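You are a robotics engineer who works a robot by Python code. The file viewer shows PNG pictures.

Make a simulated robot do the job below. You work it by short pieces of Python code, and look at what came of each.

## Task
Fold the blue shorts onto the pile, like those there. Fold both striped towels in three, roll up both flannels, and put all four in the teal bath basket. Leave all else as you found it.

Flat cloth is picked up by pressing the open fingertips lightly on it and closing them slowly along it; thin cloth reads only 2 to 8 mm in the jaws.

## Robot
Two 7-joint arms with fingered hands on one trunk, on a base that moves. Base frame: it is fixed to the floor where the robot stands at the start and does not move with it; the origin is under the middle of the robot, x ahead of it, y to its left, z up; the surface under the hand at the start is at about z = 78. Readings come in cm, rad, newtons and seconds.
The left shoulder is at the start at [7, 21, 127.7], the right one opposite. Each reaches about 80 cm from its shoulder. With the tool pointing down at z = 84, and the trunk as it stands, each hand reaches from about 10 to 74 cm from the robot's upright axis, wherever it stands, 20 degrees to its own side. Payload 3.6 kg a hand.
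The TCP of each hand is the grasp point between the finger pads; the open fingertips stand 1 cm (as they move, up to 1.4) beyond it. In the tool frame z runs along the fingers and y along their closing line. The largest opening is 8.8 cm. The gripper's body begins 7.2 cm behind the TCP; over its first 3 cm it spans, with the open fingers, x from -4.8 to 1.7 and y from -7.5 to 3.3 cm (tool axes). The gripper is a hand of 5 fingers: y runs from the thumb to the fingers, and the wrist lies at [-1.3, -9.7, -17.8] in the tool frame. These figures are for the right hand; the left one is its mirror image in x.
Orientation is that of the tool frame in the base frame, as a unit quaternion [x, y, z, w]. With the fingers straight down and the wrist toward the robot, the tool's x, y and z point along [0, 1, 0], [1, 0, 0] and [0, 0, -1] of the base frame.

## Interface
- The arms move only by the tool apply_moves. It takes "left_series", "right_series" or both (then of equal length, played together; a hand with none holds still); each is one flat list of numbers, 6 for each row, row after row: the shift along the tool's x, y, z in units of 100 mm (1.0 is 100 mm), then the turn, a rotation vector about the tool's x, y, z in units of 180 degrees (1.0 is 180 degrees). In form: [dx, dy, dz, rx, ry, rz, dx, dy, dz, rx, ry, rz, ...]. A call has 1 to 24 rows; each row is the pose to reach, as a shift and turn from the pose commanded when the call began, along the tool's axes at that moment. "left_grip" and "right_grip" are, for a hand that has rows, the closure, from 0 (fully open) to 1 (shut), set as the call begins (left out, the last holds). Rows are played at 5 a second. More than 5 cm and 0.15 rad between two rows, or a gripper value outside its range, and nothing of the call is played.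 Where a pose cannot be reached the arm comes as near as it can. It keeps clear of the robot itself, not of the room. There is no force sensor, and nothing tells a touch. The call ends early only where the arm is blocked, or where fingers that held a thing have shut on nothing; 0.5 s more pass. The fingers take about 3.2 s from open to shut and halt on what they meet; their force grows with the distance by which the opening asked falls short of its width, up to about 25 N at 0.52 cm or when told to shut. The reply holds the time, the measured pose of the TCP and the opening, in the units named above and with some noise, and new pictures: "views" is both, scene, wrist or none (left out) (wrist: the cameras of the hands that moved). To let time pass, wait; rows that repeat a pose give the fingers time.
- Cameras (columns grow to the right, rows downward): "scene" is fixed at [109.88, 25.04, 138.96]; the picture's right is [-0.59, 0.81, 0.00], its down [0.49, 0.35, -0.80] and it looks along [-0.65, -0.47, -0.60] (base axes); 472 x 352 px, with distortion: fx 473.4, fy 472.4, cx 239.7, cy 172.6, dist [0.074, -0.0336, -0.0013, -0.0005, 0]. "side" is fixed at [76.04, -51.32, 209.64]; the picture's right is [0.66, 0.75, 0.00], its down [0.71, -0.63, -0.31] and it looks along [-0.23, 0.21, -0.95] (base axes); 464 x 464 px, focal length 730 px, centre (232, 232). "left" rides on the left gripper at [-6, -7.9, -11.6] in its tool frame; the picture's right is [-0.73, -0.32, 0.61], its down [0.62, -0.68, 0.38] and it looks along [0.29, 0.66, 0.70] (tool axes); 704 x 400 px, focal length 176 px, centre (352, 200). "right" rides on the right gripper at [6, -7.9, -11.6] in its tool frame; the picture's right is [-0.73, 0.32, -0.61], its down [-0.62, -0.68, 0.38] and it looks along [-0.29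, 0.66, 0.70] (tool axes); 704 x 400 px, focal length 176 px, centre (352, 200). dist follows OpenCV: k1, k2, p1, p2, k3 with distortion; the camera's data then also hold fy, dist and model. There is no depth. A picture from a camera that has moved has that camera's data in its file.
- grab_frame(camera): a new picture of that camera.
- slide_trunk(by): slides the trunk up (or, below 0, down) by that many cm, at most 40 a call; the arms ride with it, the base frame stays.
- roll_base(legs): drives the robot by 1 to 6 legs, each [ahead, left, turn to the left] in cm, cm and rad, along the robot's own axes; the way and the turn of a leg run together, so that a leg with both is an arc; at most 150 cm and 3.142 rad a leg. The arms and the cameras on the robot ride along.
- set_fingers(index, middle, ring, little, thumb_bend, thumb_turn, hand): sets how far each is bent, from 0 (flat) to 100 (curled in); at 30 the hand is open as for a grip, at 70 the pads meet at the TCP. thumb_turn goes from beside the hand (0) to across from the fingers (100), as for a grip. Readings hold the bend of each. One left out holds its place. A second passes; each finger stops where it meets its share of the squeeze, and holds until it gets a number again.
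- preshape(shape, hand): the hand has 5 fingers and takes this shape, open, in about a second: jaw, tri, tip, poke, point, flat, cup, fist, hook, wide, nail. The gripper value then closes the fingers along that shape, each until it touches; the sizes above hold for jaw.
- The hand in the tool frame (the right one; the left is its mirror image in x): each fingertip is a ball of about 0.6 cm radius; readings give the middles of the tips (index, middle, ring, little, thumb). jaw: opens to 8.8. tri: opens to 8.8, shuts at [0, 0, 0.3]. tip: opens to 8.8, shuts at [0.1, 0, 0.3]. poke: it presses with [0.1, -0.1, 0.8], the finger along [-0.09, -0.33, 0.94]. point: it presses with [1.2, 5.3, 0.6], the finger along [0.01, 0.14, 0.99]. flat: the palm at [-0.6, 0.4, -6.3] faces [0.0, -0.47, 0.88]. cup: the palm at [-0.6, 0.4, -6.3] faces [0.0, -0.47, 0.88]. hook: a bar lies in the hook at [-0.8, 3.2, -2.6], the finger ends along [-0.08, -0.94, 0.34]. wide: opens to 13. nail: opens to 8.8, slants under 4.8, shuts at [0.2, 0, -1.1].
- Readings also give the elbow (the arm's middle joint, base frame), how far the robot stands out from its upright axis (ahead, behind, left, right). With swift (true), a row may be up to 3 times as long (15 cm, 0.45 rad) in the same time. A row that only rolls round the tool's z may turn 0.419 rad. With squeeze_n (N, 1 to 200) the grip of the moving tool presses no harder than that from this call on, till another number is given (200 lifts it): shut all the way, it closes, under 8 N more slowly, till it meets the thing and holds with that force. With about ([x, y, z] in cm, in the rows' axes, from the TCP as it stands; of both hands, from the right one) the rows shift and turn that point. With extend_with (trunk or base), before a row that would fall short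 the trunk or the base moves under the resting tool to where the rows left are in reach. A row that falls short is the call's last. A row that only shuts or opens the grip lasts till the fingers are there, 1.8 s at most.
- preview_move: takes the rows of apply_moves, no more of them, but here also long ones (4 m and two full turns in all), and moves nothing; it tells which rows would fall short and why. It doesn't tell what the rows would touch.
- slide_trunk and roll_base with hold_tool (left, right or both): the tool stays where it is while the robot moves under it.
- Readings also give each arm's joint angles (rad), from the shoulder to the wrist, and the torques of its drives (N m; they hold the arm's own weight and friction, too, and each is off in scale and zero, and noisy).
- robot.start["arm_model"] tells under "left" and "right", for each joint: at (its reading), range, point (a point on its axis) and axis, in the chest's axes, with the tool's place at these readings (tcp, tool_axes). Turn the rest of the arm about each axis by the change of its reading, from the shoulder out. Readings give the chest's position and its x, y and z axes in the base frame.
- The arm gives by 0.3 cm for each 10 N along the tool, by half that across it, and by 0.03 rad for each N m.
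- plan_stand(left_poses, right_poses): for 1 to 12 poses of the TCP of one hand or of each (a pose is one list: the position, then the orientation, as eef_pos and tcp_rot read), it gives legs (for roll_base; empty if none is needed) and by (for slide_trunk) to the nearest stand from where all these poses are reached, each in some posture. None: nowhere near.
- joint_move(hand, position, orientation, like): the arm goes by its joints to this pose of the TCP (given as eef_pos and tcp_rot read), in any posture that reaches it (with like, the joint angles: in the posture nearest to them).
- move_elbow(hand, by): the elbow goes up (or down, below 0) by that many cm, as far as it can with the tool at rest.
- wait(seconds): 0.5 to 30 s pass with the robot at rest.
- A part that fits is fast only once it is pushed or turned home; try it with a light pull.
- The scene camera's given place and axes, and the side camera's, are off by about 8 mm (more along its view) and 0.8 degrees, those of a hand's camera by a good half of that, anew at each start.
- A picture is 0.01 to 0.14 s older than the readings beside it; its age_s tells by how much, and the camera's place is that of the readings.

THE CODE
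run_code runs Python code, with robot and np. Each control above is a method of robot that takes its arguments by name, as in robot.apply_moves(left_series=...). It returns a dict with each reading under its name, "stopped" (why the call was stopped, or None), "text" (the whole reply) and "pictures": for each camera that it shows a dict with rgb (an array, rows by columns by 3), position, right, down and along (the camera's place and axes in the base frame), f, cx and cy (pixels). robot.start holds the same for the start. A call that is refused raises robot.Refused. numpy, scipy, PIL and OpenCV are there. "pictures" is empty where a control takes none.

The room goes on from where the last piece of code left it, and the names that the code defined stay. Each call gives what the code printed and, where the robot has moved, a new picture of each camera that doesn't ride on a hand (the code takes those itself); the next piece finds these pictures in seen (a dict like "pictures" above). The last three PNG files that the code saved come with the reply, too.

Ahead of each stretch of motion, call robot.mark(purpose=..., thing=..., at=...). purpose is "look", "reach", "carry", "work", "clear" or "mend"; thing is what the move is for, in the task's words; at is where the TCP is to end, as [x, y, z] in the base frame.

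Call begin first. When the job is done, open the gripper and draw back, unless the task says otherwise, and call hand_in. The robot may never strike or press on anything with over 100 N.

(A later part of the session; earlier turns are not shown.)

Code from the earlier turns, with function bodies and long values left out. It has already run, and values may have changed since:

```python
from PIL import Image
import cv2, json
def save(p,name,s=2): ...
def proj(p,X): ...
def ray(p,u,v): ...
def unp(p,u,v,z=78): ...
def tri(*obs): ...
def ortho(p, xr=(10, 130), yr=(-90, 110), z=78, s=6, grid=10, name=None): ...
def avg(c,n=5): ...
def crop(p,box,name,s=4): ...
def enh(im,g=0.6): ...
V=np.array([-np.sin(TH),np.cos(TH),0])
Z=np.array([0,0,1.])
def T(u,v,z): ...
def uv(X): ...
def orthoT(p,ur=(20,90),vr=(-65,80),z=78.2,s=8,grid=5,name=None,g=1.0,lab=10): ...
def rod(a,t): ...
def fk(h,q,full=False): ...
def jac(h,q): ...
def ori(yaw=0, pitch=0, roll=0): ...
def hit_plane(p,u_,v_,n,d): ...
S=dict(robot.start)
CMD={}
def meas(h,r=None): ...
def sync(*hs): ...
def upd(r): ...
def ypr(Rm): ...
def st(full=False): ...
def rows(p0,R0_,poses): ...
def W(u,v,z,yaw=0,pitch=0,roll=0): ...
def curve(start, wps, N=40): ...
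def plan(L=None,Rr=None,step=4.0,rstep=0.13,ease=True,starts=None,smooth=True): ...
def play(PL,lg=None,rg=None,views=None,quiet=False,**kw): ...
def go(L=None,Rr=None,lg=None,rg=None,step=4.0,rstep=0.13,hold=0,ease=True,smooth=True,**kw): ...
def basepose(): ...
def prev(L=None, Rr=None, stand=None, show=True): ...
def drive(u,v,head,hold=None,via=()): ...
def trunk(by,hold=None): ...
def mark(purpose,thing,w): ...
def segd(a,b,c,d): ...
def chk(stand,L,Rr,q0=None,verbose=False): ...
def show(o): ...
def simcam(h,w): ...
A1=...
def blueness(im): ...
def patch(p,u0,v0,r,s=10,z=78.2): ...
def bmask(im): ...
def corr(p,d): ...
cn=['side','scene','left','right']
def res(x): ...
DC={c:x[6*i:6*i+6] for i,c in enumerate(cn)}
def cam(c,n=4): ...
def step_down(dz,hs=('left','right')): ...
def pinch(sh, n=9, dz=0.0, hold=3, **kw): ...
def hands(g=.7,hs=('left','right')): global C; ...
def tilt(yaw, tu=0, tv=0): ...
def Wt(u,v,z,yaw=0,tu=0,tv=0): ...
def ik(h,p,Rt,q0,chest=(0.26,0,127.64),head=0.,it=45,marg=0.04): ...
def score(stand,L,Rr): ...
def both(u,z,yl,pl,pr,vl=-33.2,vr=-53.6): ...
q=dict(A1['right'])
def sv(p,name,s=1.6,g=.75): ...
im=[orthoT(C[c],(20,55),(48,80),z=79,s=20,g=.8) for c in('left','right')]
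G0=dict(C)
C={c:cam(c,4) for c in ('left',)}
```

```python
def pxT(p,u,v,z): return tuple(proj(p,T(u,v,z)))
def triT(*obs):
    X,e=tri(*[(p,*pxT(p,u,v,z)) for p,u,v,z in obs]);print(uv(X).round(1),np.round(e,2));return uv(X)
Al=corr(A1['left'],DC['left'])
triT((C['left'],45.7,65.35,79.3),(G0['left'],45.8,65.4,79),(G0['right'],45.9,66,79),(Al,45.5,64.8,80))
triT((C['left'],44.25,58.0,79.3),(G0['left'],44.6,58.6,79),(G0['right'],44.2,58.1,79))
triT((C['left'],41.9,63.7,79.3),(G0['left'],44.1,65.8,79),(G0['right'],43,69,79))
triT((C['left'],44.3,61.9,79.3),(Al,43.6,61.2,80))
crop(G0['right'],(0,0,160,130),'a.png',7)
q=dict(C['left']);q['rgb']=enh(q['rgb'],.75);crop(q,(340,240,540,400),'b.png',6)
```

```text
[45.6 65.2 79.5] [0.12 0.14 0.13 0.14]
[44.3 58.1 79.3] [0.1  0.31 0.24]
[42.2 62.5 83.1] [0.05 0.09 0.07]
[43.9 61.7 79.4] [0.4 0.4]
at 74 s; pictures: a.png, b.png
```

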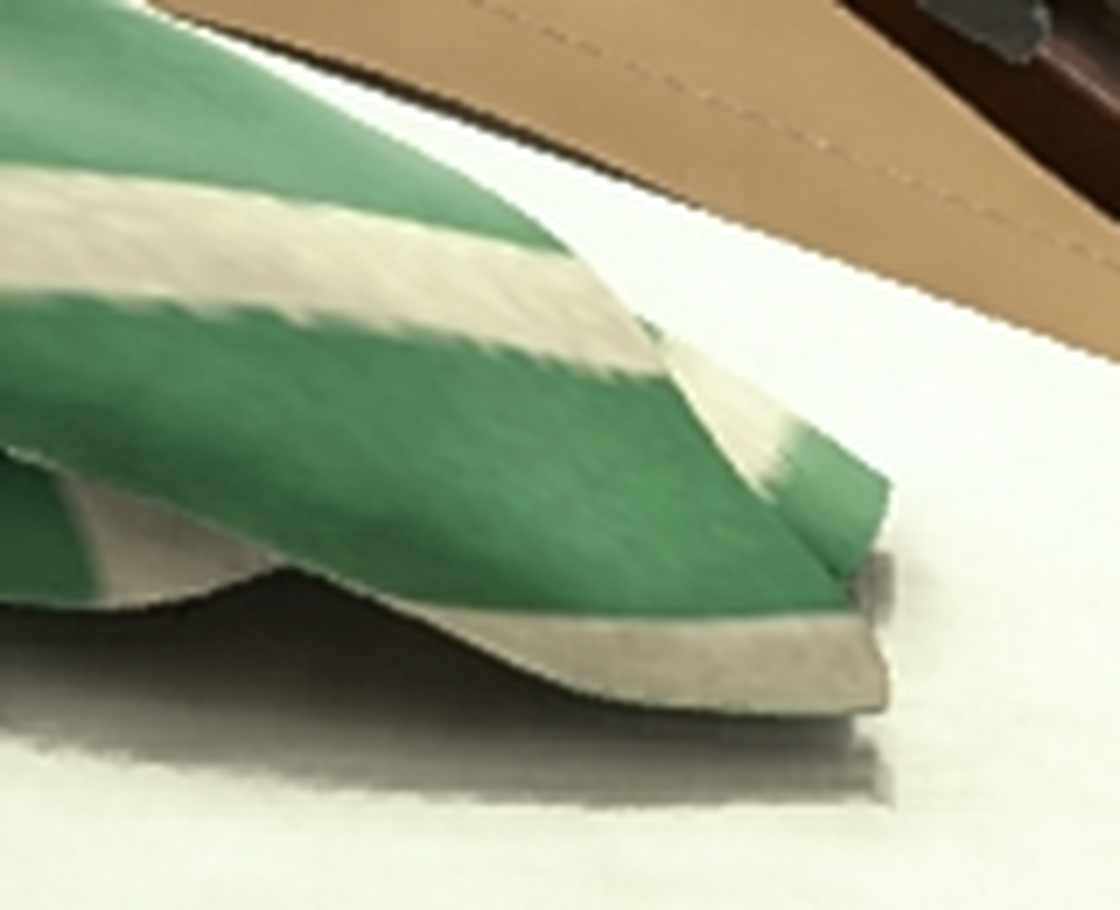

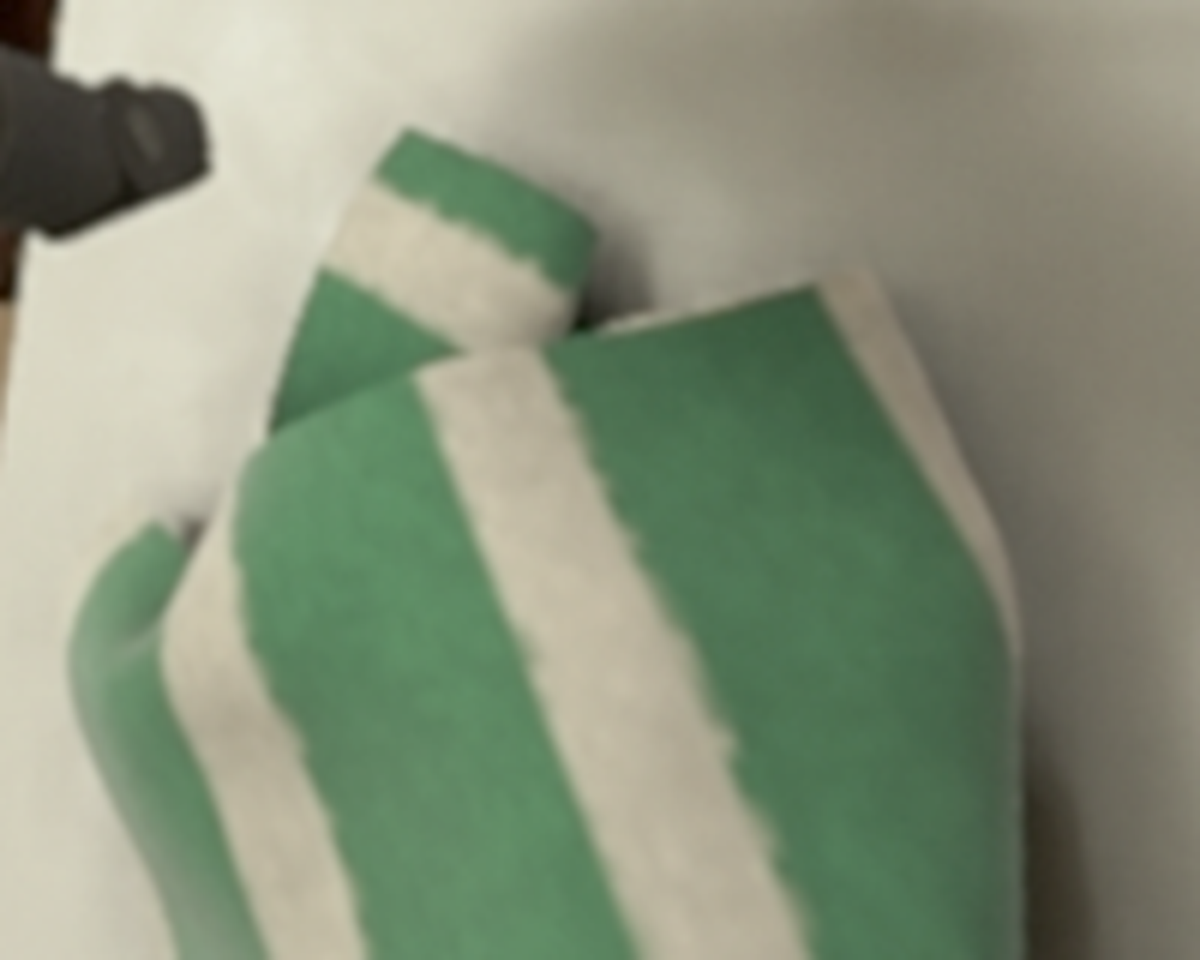

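```python
mark('reach','green striped towel',W(46.4,65.3,79.1))
go([W(47.3,65.4,83,15),W(46.4,65.3,79.0,10)],None,step=3,quiet=True)
print(uv(meas('left')[0]-CMD['left'][0]).round(2))
hands(hs=('left',));import shutil;shutil.copy('a.png','c.png')
pinch({'left':-2.0},n=8,dz=0.1)
hands(hs=('left',))
```

```text
[ 0.   -0.1   0.39]
left uvz [44.44 64.94 79.04] ypr [10.1 -0.2  0. ] err [ 0.01 -0.01  0.14] gap 0.0 elbow [ 22.  82. 117.] q [ 1.25  0.64 -2.13  1.65  0.3  -0.86  1.84]
right uvz [49.36 23.6  98.03] ypr [30.5 12.2  0.1] err [-0.04 -0.05  0.03] gap 4.84 elbow [ 15.  -0. 106.] q [ 0.1   0.83 -0.18  2.12  0.77 -1.06  0.17]
t 78.1 base uv [-3.2 41. ] head 8.6 chest z 126.32 stopped None
at 78 s; pictures: scene, side, c.png, a.png
```

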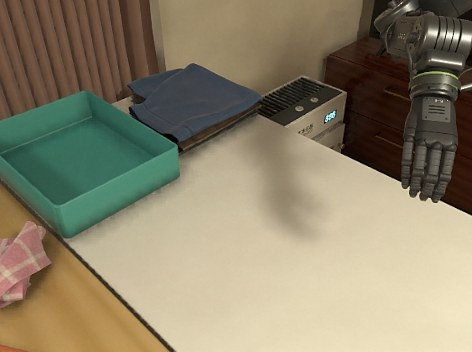

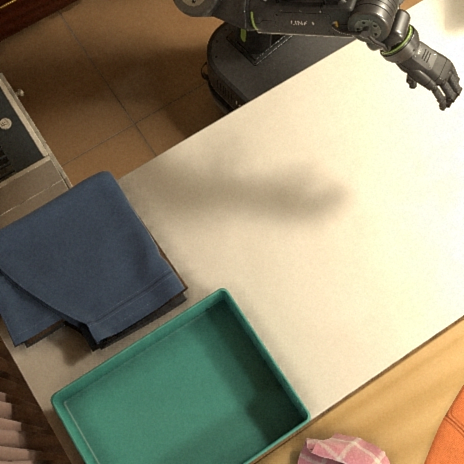

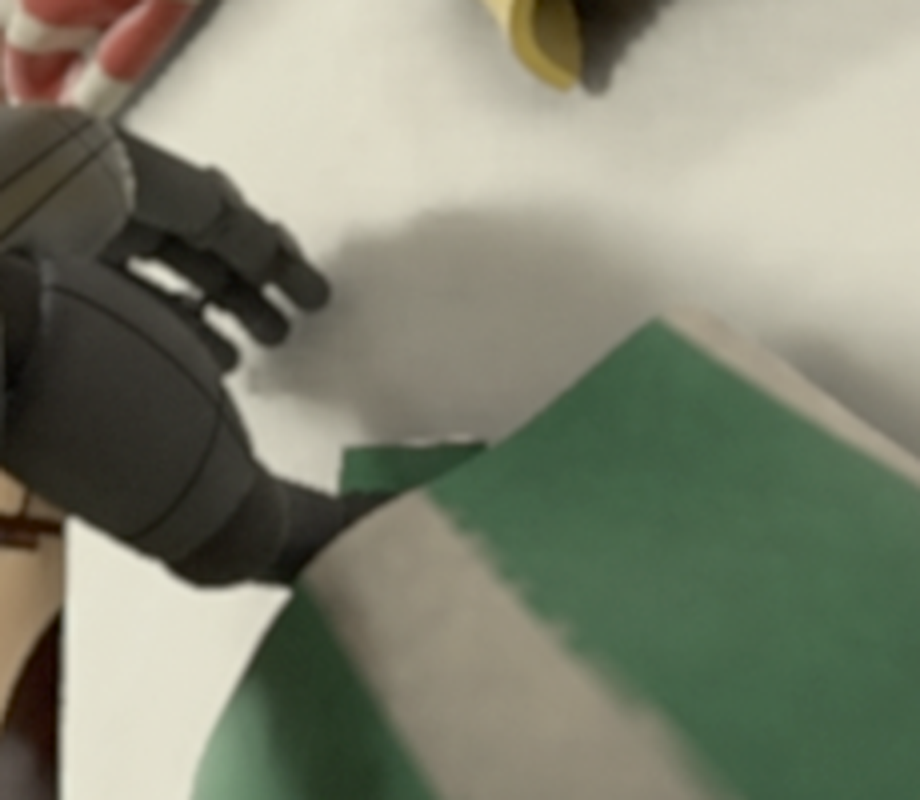

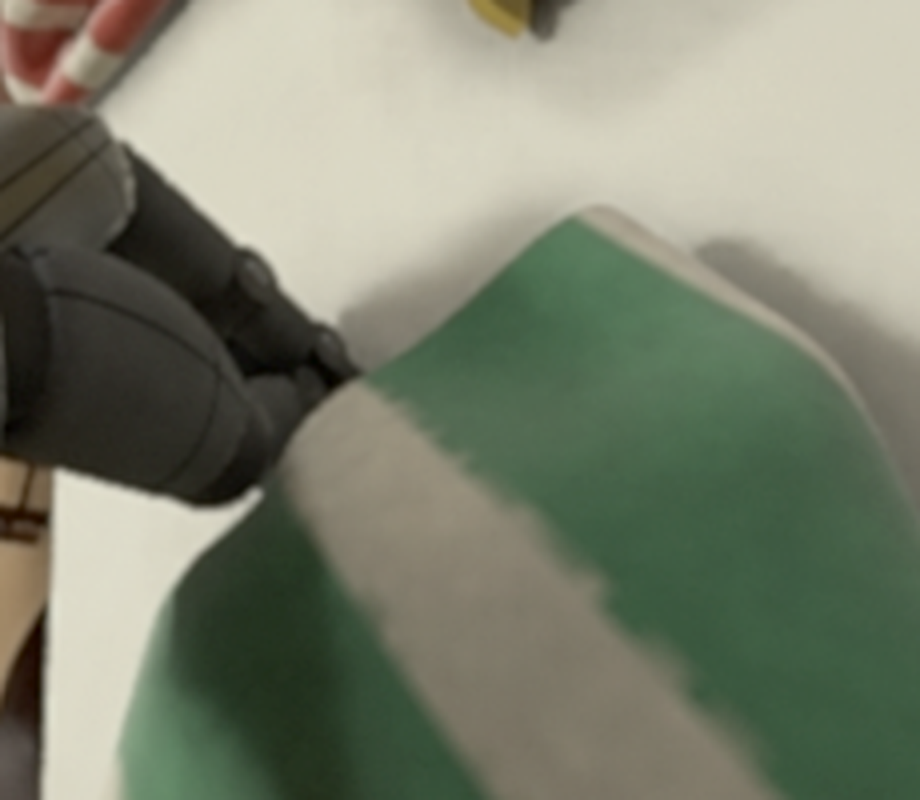

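```python
c=cam('right');crop(c,(0,0,200,140),'a.png',6);st(True)
```

```text
left uvz [44.44 64.94 79.04] ypr [10.1 -0.2  0. ] err [ 0.01 -0.01  0.14] gap 0.0 elbow [ 22.  82. 117.] q [ 1.25  0.64 -2.13  1.65  0.3  -0.86  1.84]
   bend [72.0, 72.0, 72.0, 72.0, 70.0, 100.0] tips [[-0.47, -0.31, 0.08], [0.9, -0.05, 0.31], [2.36, -0.17, 0.06], [3.53, -0.01, -1.02], [0.23, -0.14, -0.09]] tau [10.45, 0.55, 3.88, 0.69, -0.19, -0.04, 0.13]
right uvz [49.36 23.6  98.03] ypr [30.5 12.2  0.1] err [-0.04 -0.05  0.03] gap 4.84 elbow [ 15.  -0. 106.] q [ 0.1   0.83 -0.18  2.12  0.77 -1.06  0.17]
   bend [48.0, 48.0, 48.0, 48.0, 48.0, 100.0] tips [[0.5, 2.96, 0.25], [-0.94, 3.09, 0.32], [-2.31, 3.07, -0.04], [-3.47, 3.13, -1.13], [0.01, -3.12, 0.25]] tau [7.32, 7.13, 4.25, 3.54, -0.12, 0.5, -0.07]
t 78.1 base uv [-3.2 41. ] head 8.6 chest z 126.32 stopped None
at 78 s; pictures: a.png
```

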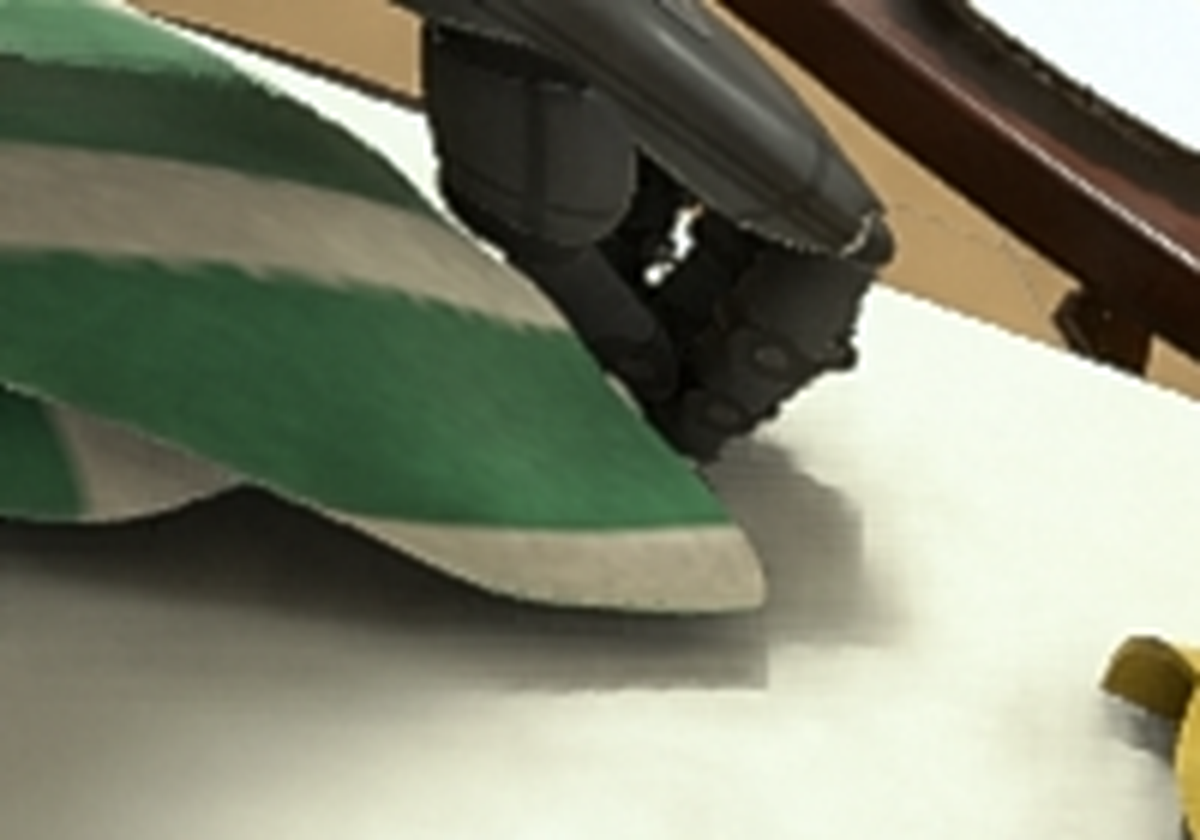

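```python
go([W(46.5,65.3,83.5,10)],None,step=3);st(True)
c=cam('right');crop(c,(0,0,200,140),'b.png',6);hands(hs=('left',))
```

```text
left uvz [46.49 65.32 83.55] ypr [10.1 -0.3  0. ] err [-0.01  0.02  0.05] gap 0.0 elbow [ 23.  83. 120.] q [ 1.38  0.66 -2.15  1.71  0.44 -0.86  1.77]
right uvz [49.4  23.62 98.01] ypr [30.5 12.1  0.1] err [-0.01 -0.02  0.01] gap 4.84 elbow [ 15.  -0. 106.] q [ 0.11  0.83 -0.18  2.12  0.77 -1.06  0.17]
t 79.0 base uv [-3.2 41. ] head 8.7 chest z 126.24 stopped None
left uvz [46.49 65.32 83.55] ypr [10.1 -0.3  0. ] err [-0.01  0.02  0.05] gap 0.0 elbow [ 23.  83. 120.] q [ 1.38  0.66 -2.15  1.71  0.44 -0.86  1.77]
   bend [72.0, 72.0, 72.0, 72.0, 72.0, 100.0] tips [[-0.56, -0.26, 0.18], [0.9, -0.05, 0.31], [2.44, -0.06, 0.02], [3.51, 0.09, -1.01], [0.16, -0.14, 0.05]] tau [13.57, -0.27, 5.42, 0.41, -0.34, -0.1, 0.09]
right uvz [49.4  23.62 98.01] ypr [30.5 12.1  0.1] err [-0.01 -0.02  0.01] gap 4.84 elbow [ 15.  -0. 106.] q [ 0.11  0.83 -0.18  2.12  0.77 -1.06  0.17]
   bend [48.0, 48.0, 48.0, 48.0, 48.0, 100.0] tips [[0.5, 2.96, 0.25], [-0.94, 3.09, 0.32], [-2.31, 3.07, -0.04], [-3.47, 3.13, -1.13], [0.01, -3.12, 0.25]] tau [7.03, 6.9, 4.76, 4.0, -0.13, 0.51, -0.07]
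t 79.0 base uv [-3.2 41. ] head 8.7 chest z 126.24 stopped None
at 79 s; pictures: scene, side, b.png, a.png
```

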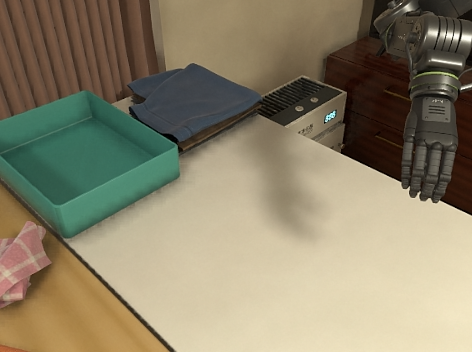

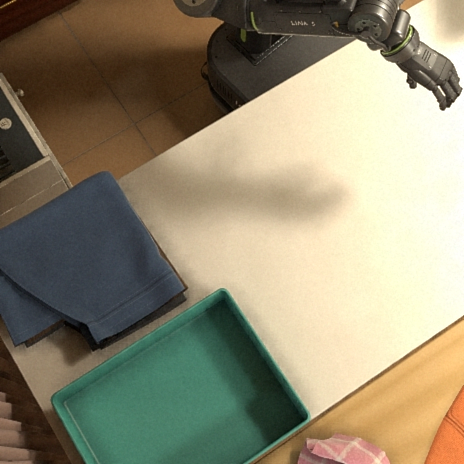

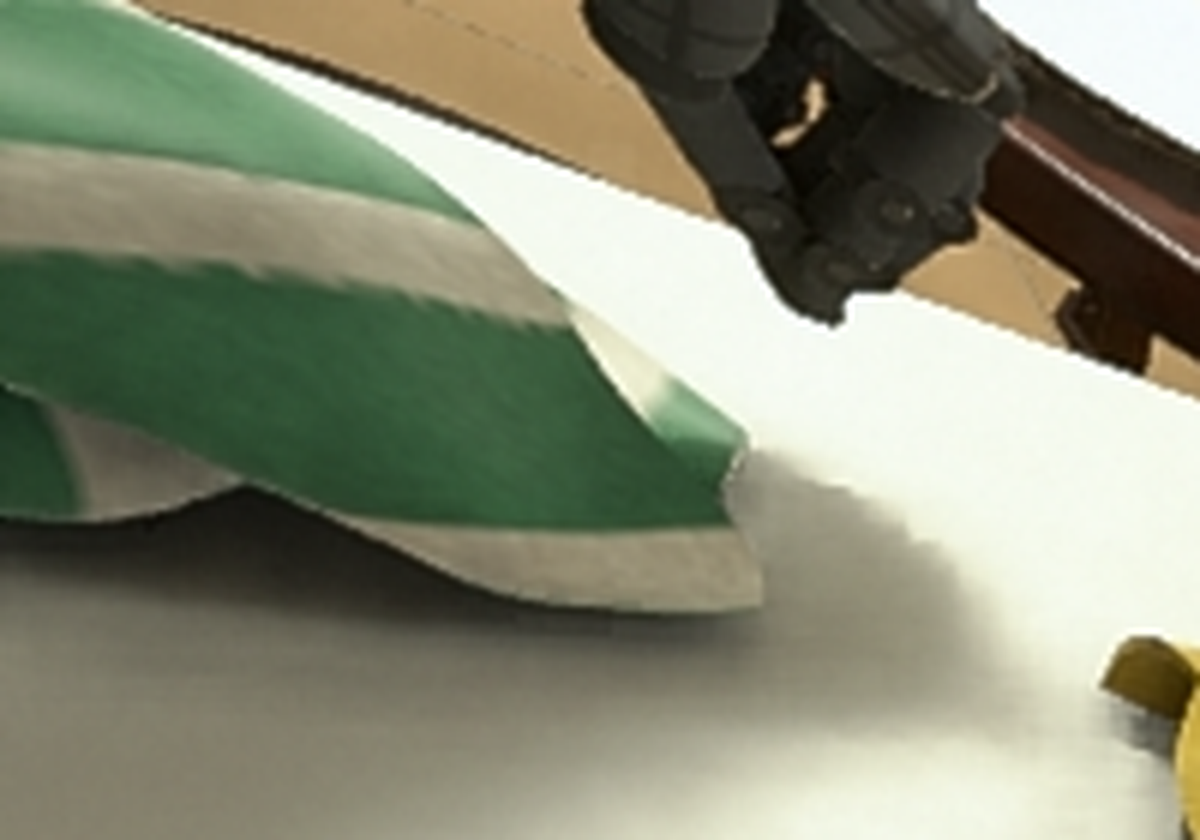

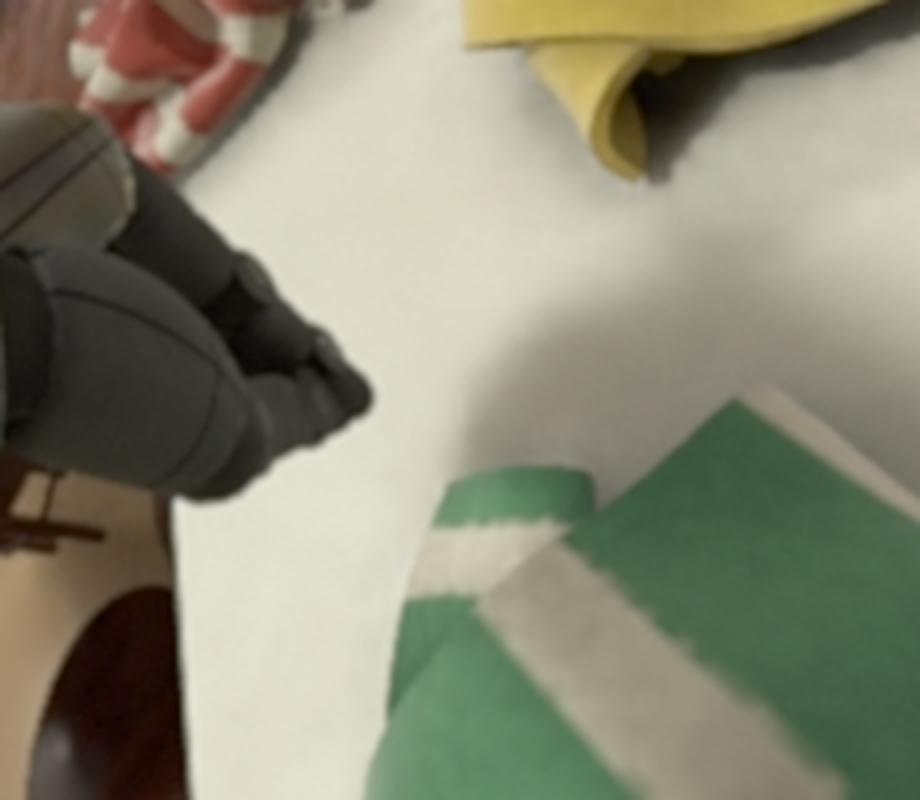

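```python
C={'left':cam('left',8),'right':cam('right',8)}
orthoT(C['left'],(35,50),(55,72),z=79.3,s=50,g=.75,grid=1,name='a.png')
crop(C['right'],(70,40,140,110),'b.png',12)
```

```text
at 79 s; pictures: a.png, b.png
```

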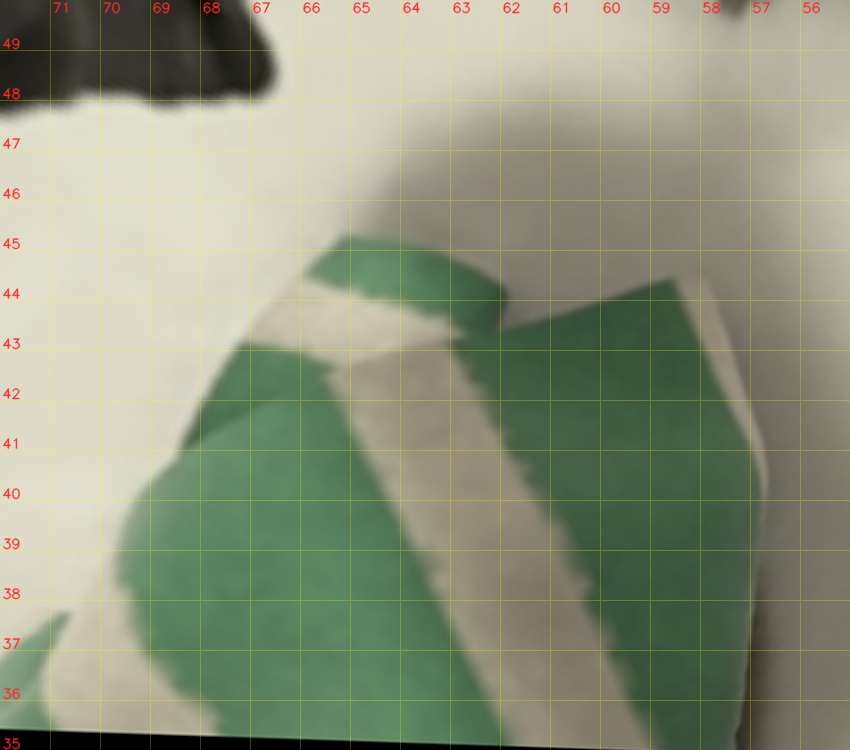

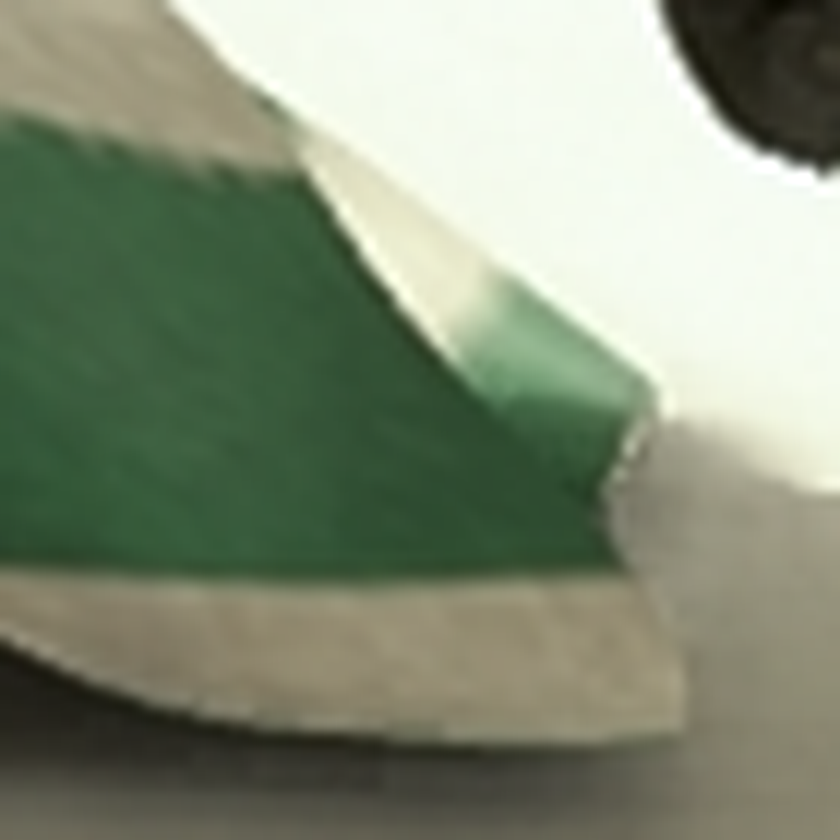

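```python
mark('mend','green striped towel',W(43.5,64.3,79.1))
L=[Wt(47.5,65,82,55,-12),Wt(46.3,64.6,79.7,62,-14),Wt(43.5,64.3,79.1,62,-14)]
t=prev(L)
go(L,None,lg=0.36,step=2.5,rstep=.12,quiet=True)
print(uv(meas('left')[0]-CMD['left'][0]).round(2),S['left_finger_gap'])
hands(hs=('left',));shutil.copy('a.png','c.png')
pinch({'left':0.0},n=9,dz=0.1);print(S['left_bend'],S['left_fingertips'])
hands(hs=('left',));c=cam('right');crop(c,(0,0,200,140),'b.png',5)
```

```text
every row is in reach
[ 0.13 -0.03  0.34] 5.71
left uvz [43.44 64.26 79.24] ypr [62.9 -6.2 12.4] err [-0.06 -0.04  0.24] gap 0.4 elbow [ 28.  73. 118.] q [ 1.34  0.28 -2.21  1.34  1.1  -1.32  2.22]
right uvz [49.37 23.55 98.  ] ypr [30.5 12.2  0.1] err [-0.04 -0.1   0.  ] gap 4.84 elbow [ 15.  -0. 106.] q [ 0.11  0.83 -0.18  2.12  0.77 -1.06  0.17]
t 86.9 base uv [-3.2 41. ] head 8.7 chest z 126.2 stopped None
[59.0, 73.0, 70.0, 49.0, 81.0, 100.0] [[-0.46, 1.93, 0.15], [0.92, -0.36, 0.23], [2.33, 0.51, 0.08], [3.57, 3.17, -1.0], [-0.52, 0.9, -0.41]]
at 87 s; pictures: scene, side, c.png, a.png, b.png
```

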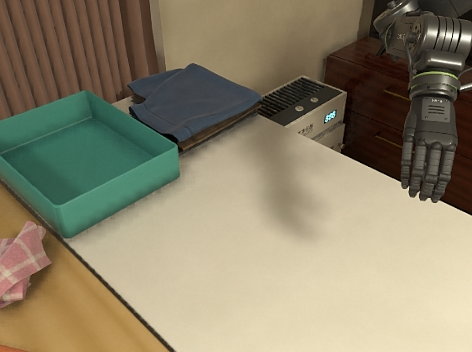

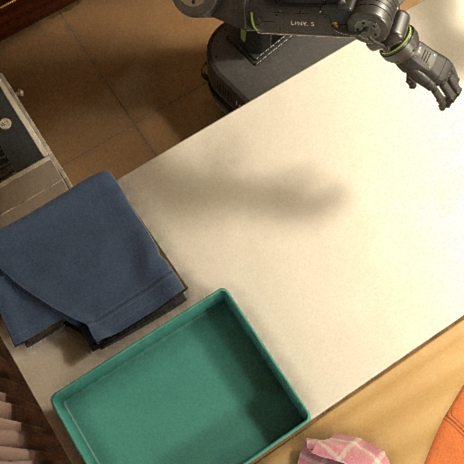

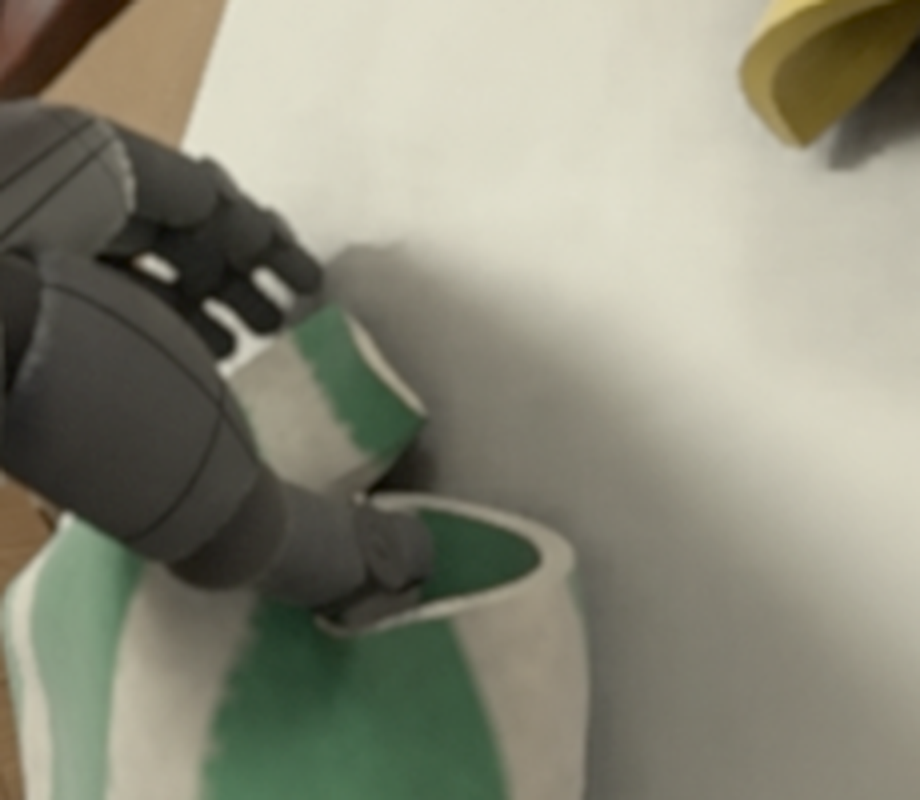

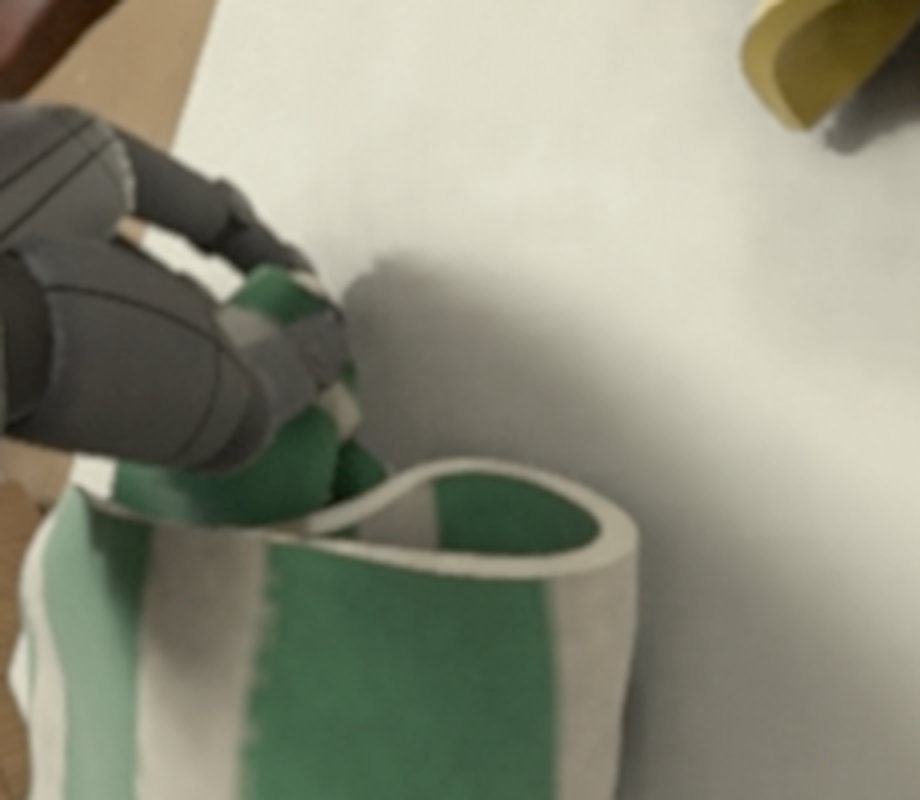

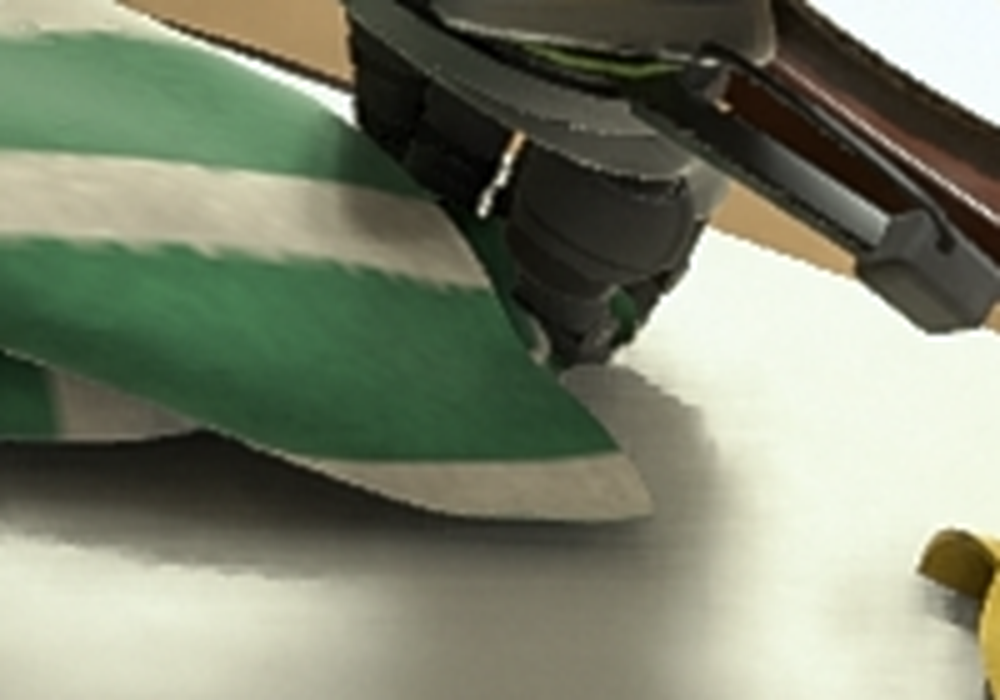

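```python
mark('carry','green striped towel',W(50,20,125))
L=[Wt(43.5,63.5,86,55,-8),Wt(43,61,95,35,5)]
t=prev(L);go(L,None,step=3);print(S['left_bend'],S['left_fingertips'])
C={c:cam(c,2) for c in('left','right')};sv(C['left'],'a.png');sv(C['right'],'b.png',g=.9)
```

```text
every row is in reach
left uvz [42.99 61.   95.05] ypr [35.   4.2 -2.8] err [-0.01 -0.    0.05] gap 0.33 elbow [ 27.  79. 130.] q [ 1.77  0.48 -2.3   2.08  0.74 -1.33  2.36]
right uvz [49.42 23.59 97.99] ypr [30.5 12.1  0.1] err [ 0.01 -0.05 -0.01] gap 4.84 elbow [ 15.  -0. 106.] q [ 0.11  0.83 -0.17  2.12  0.77 -1.06  0.17]
t 88.9 base uv [-3.2 41. ] head 8.7 chest z 126.1 stopped None
[57.0, 74.0, 70.0, 48.0, 77.0, 100.0] [[-0.52, 2.13, 0.27], [0.83, -0.56, 0.06], [2.33, 0.51, 0.08], [3.63, 3.18, -1.01], [-0.54, 0.95, -0.46]]
at 89 s; pictures: scene, side, a.png, b.png
```

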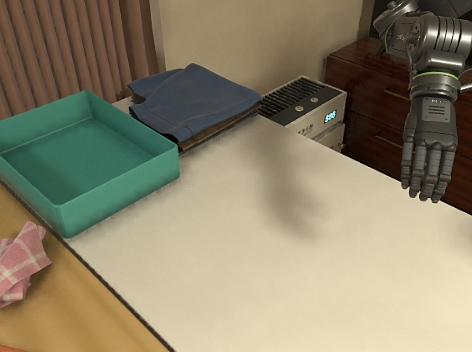

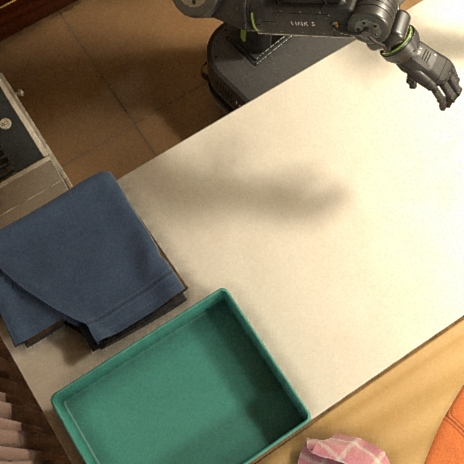

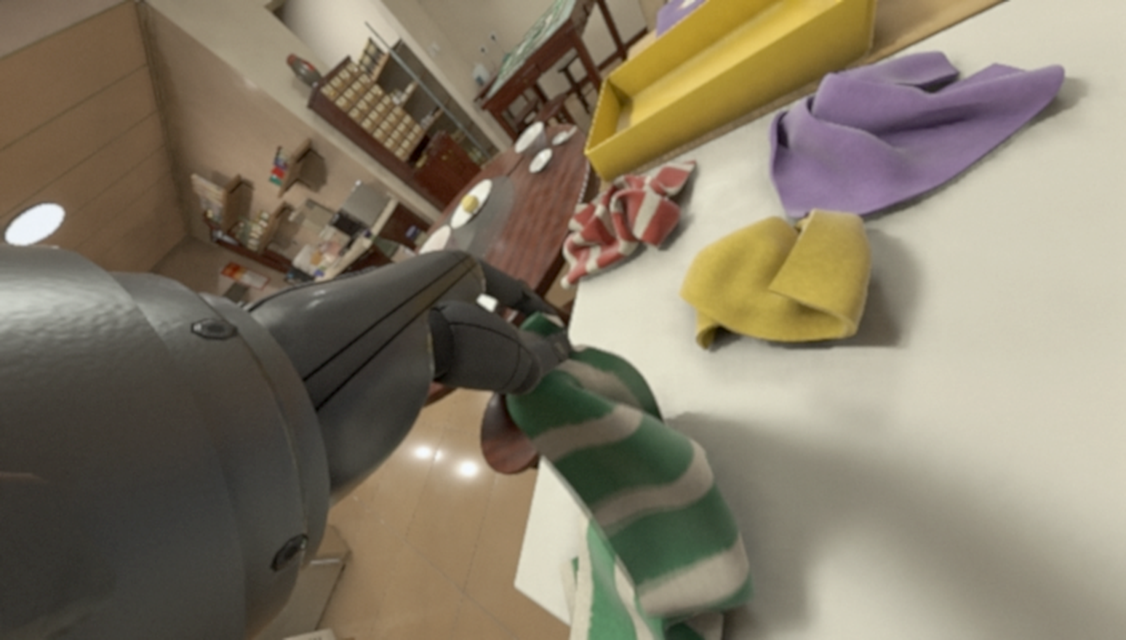

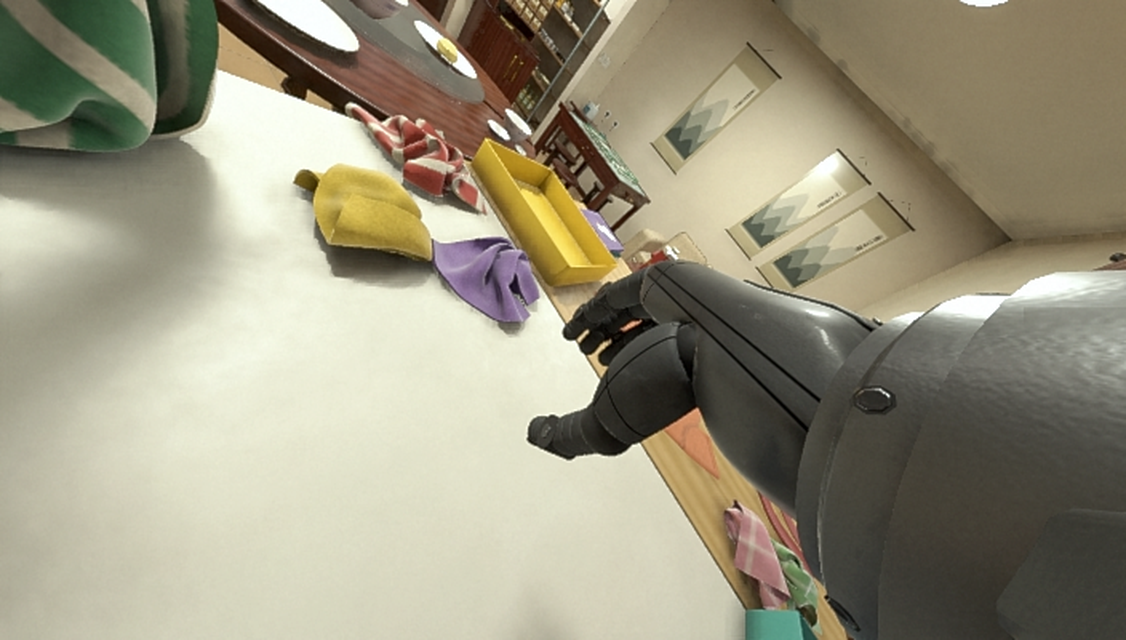

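```python
L=[Wt(43,57,112,20,22),Wt(46,48,133,0,50)];Rr=[W(44,21,99,42,12),W(40,19,101,55,20)]
t=prev(L,Rr)
if 'every row' in t: go(L,Rr,step=3.5)
print(S['left_bend'],S['left_fingertips'])
C={c:cam(c,1) for c in('left','right')};sv(C['left'],'a.png');sv(C['right'],'b.png',g=.9)
```

```text
every row is in reach
left uvz [ 45.94  47.92 132.92] ypr [-0.1 50.   0.1] err [-0.06 -0.08 -0.08] gap 0.28 elbow [ 15.  72. 152.] q [ 2.64  0.32 -2.16  2.27  0.67 -1.25  2.19]
right uvz [ 39.99  19.   100.96] ypr [54.9 20.3 -0.2] err [-0.01  0.   -0.04] gap 4.84 elbow [  5.  -6. 112.] q [-0.53  1.01  0.4   2.23  1.58 -0.83 -0.62]
t 93.7 base uv [-3.2 41. ] head 8.6 chest z 126.3 stopped None
[58.0, 74.0, 70.0, 49.0, 80.0, 100.0] [[-0.37, 1.96, 0.25], [0.86, -0.76, 0.08], [2.33, 0.51, 0.08], [3.46, 3.08, -0.94], [-0.61, 1.07, -0.39]]
at 94 s; pictures: scene, side, a.png, b.png
```

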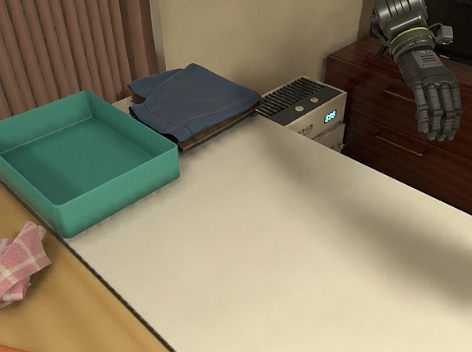

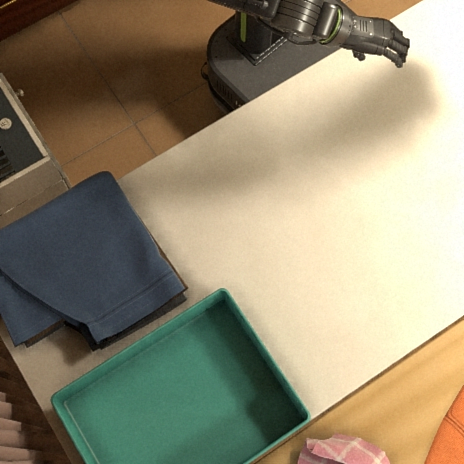

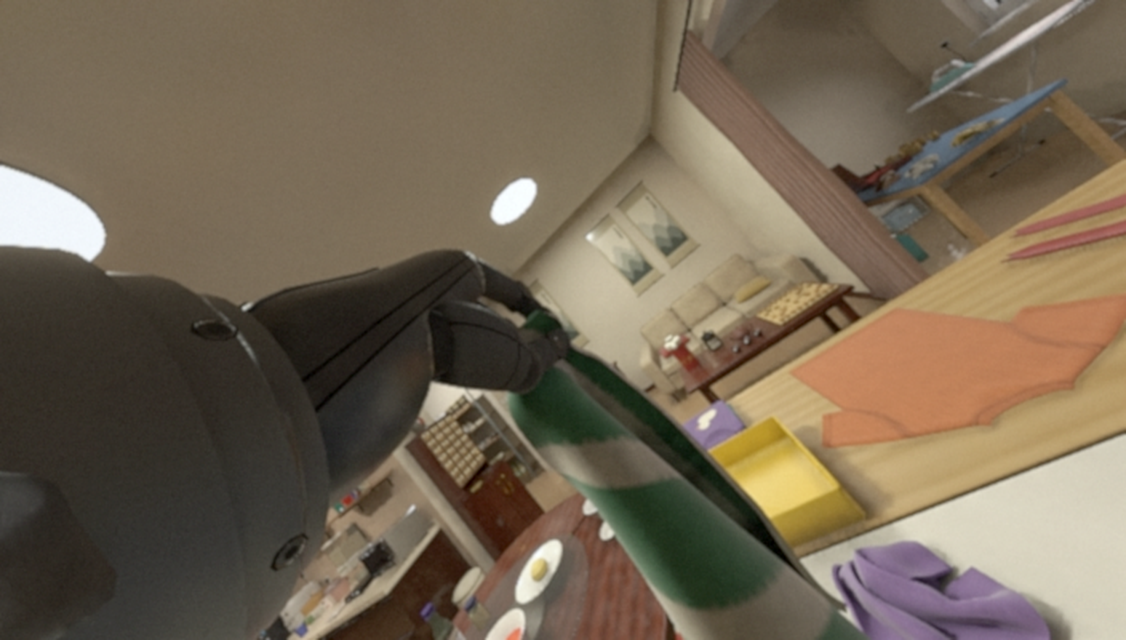

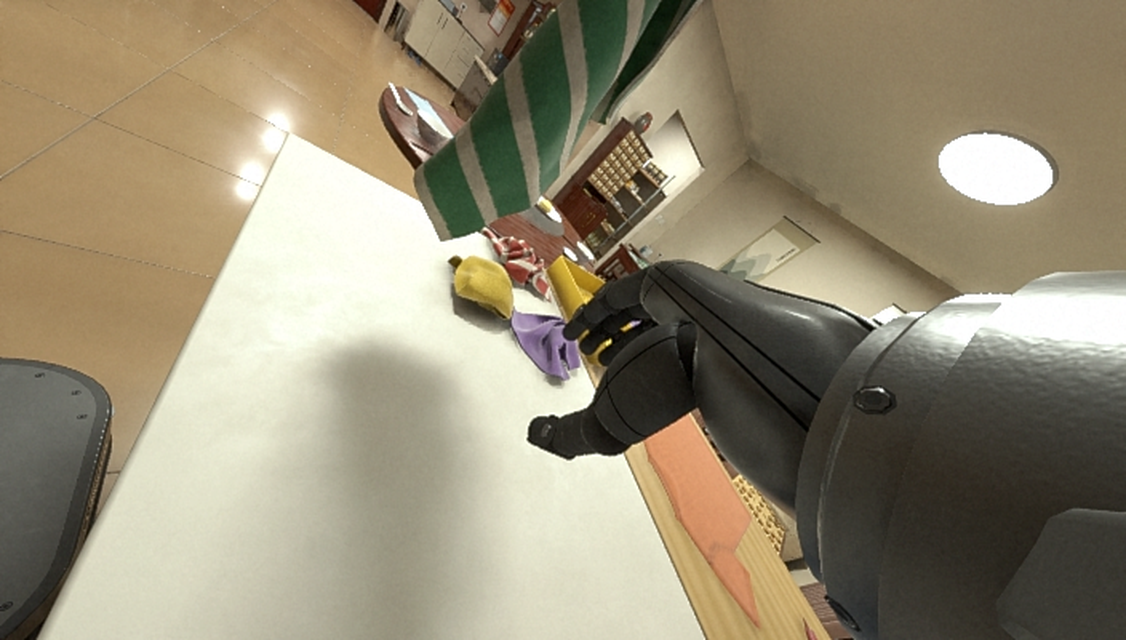

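```python
drive(-4,6,0)
def upright(p,target,f=600,size=(700,900),name=None,g=.8):
    # re-project a picture so it looks at the target with the vertical upright
    a=np.asarray(target)-p['position'];a/=np.linalg.norm(a)
    r=np.cross(a,Z);r=r/np.linalg.norm(r) if np.linalg.norm(r)>.2 else -V-(-V@a)*a;r/=np.linalg.norm(r);d=np.cross(a,r)
    W_,H_=size;xx,yy=np.meshgrid((np.arange(W_)+.5-W_/2)/f,(np.arange(H_)+.5-H_/2)/f)
    X=p['position']+a+xx[...,None]*r+yy[...,None]*d
    q=np.clip(np.nan_to_num(proj(p,X),nan=-1e4),-1e4,1e4).astype(np.float32)
    im=cv2.remap(np.ascontiguousarray(p['rgb']),q[...,0]-.5,q[...,1]-.5,cv2.INTER_CUBIC)
    o=dict(position=p['position'],along=a,right=r,down=d,f=f,cx=W_/2,cy=H_/2,rgb=enh(im,g))
    if name:Image.fromarray(o['rgb']).save(name)
    return o
C={c:cam(c,1) for c in cn}
tp=meas('left')[0];tg=tp-25*Z
UP={'scene':upright(C['scene'],tg-10*Z,1100,name='a.png'),'right':upright(C['right'],tg,520,name='b.png'),'side':upright(C['side'],tg,1800,name='c.png')}
```

```text
left uvz [ 45.78   6.47 132.95] ypr [-8. 50.  0.] err [0. 0. 0.] gap 0.31 elbow [ 19.  35. 152.] q [ 2.64  0.32 -2.16  2.27  0.67 -1.25  2.19]
right uvz [ 35.85 -21.33 100.98] ypr [47.1 20.3 -0.2] err [0. 0. 0.] gap 4.84 elbow [ -2. -41. 112.] q [-0.53  1.01  0.4   2.23  1.58 -0.83 -0.62]
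t 99.9 base uv [-3.9  6.1] head 0.6 chest z 126.3 stopped None
at 100 s; pictures: scene, side, a.png, b.png, c.png
```

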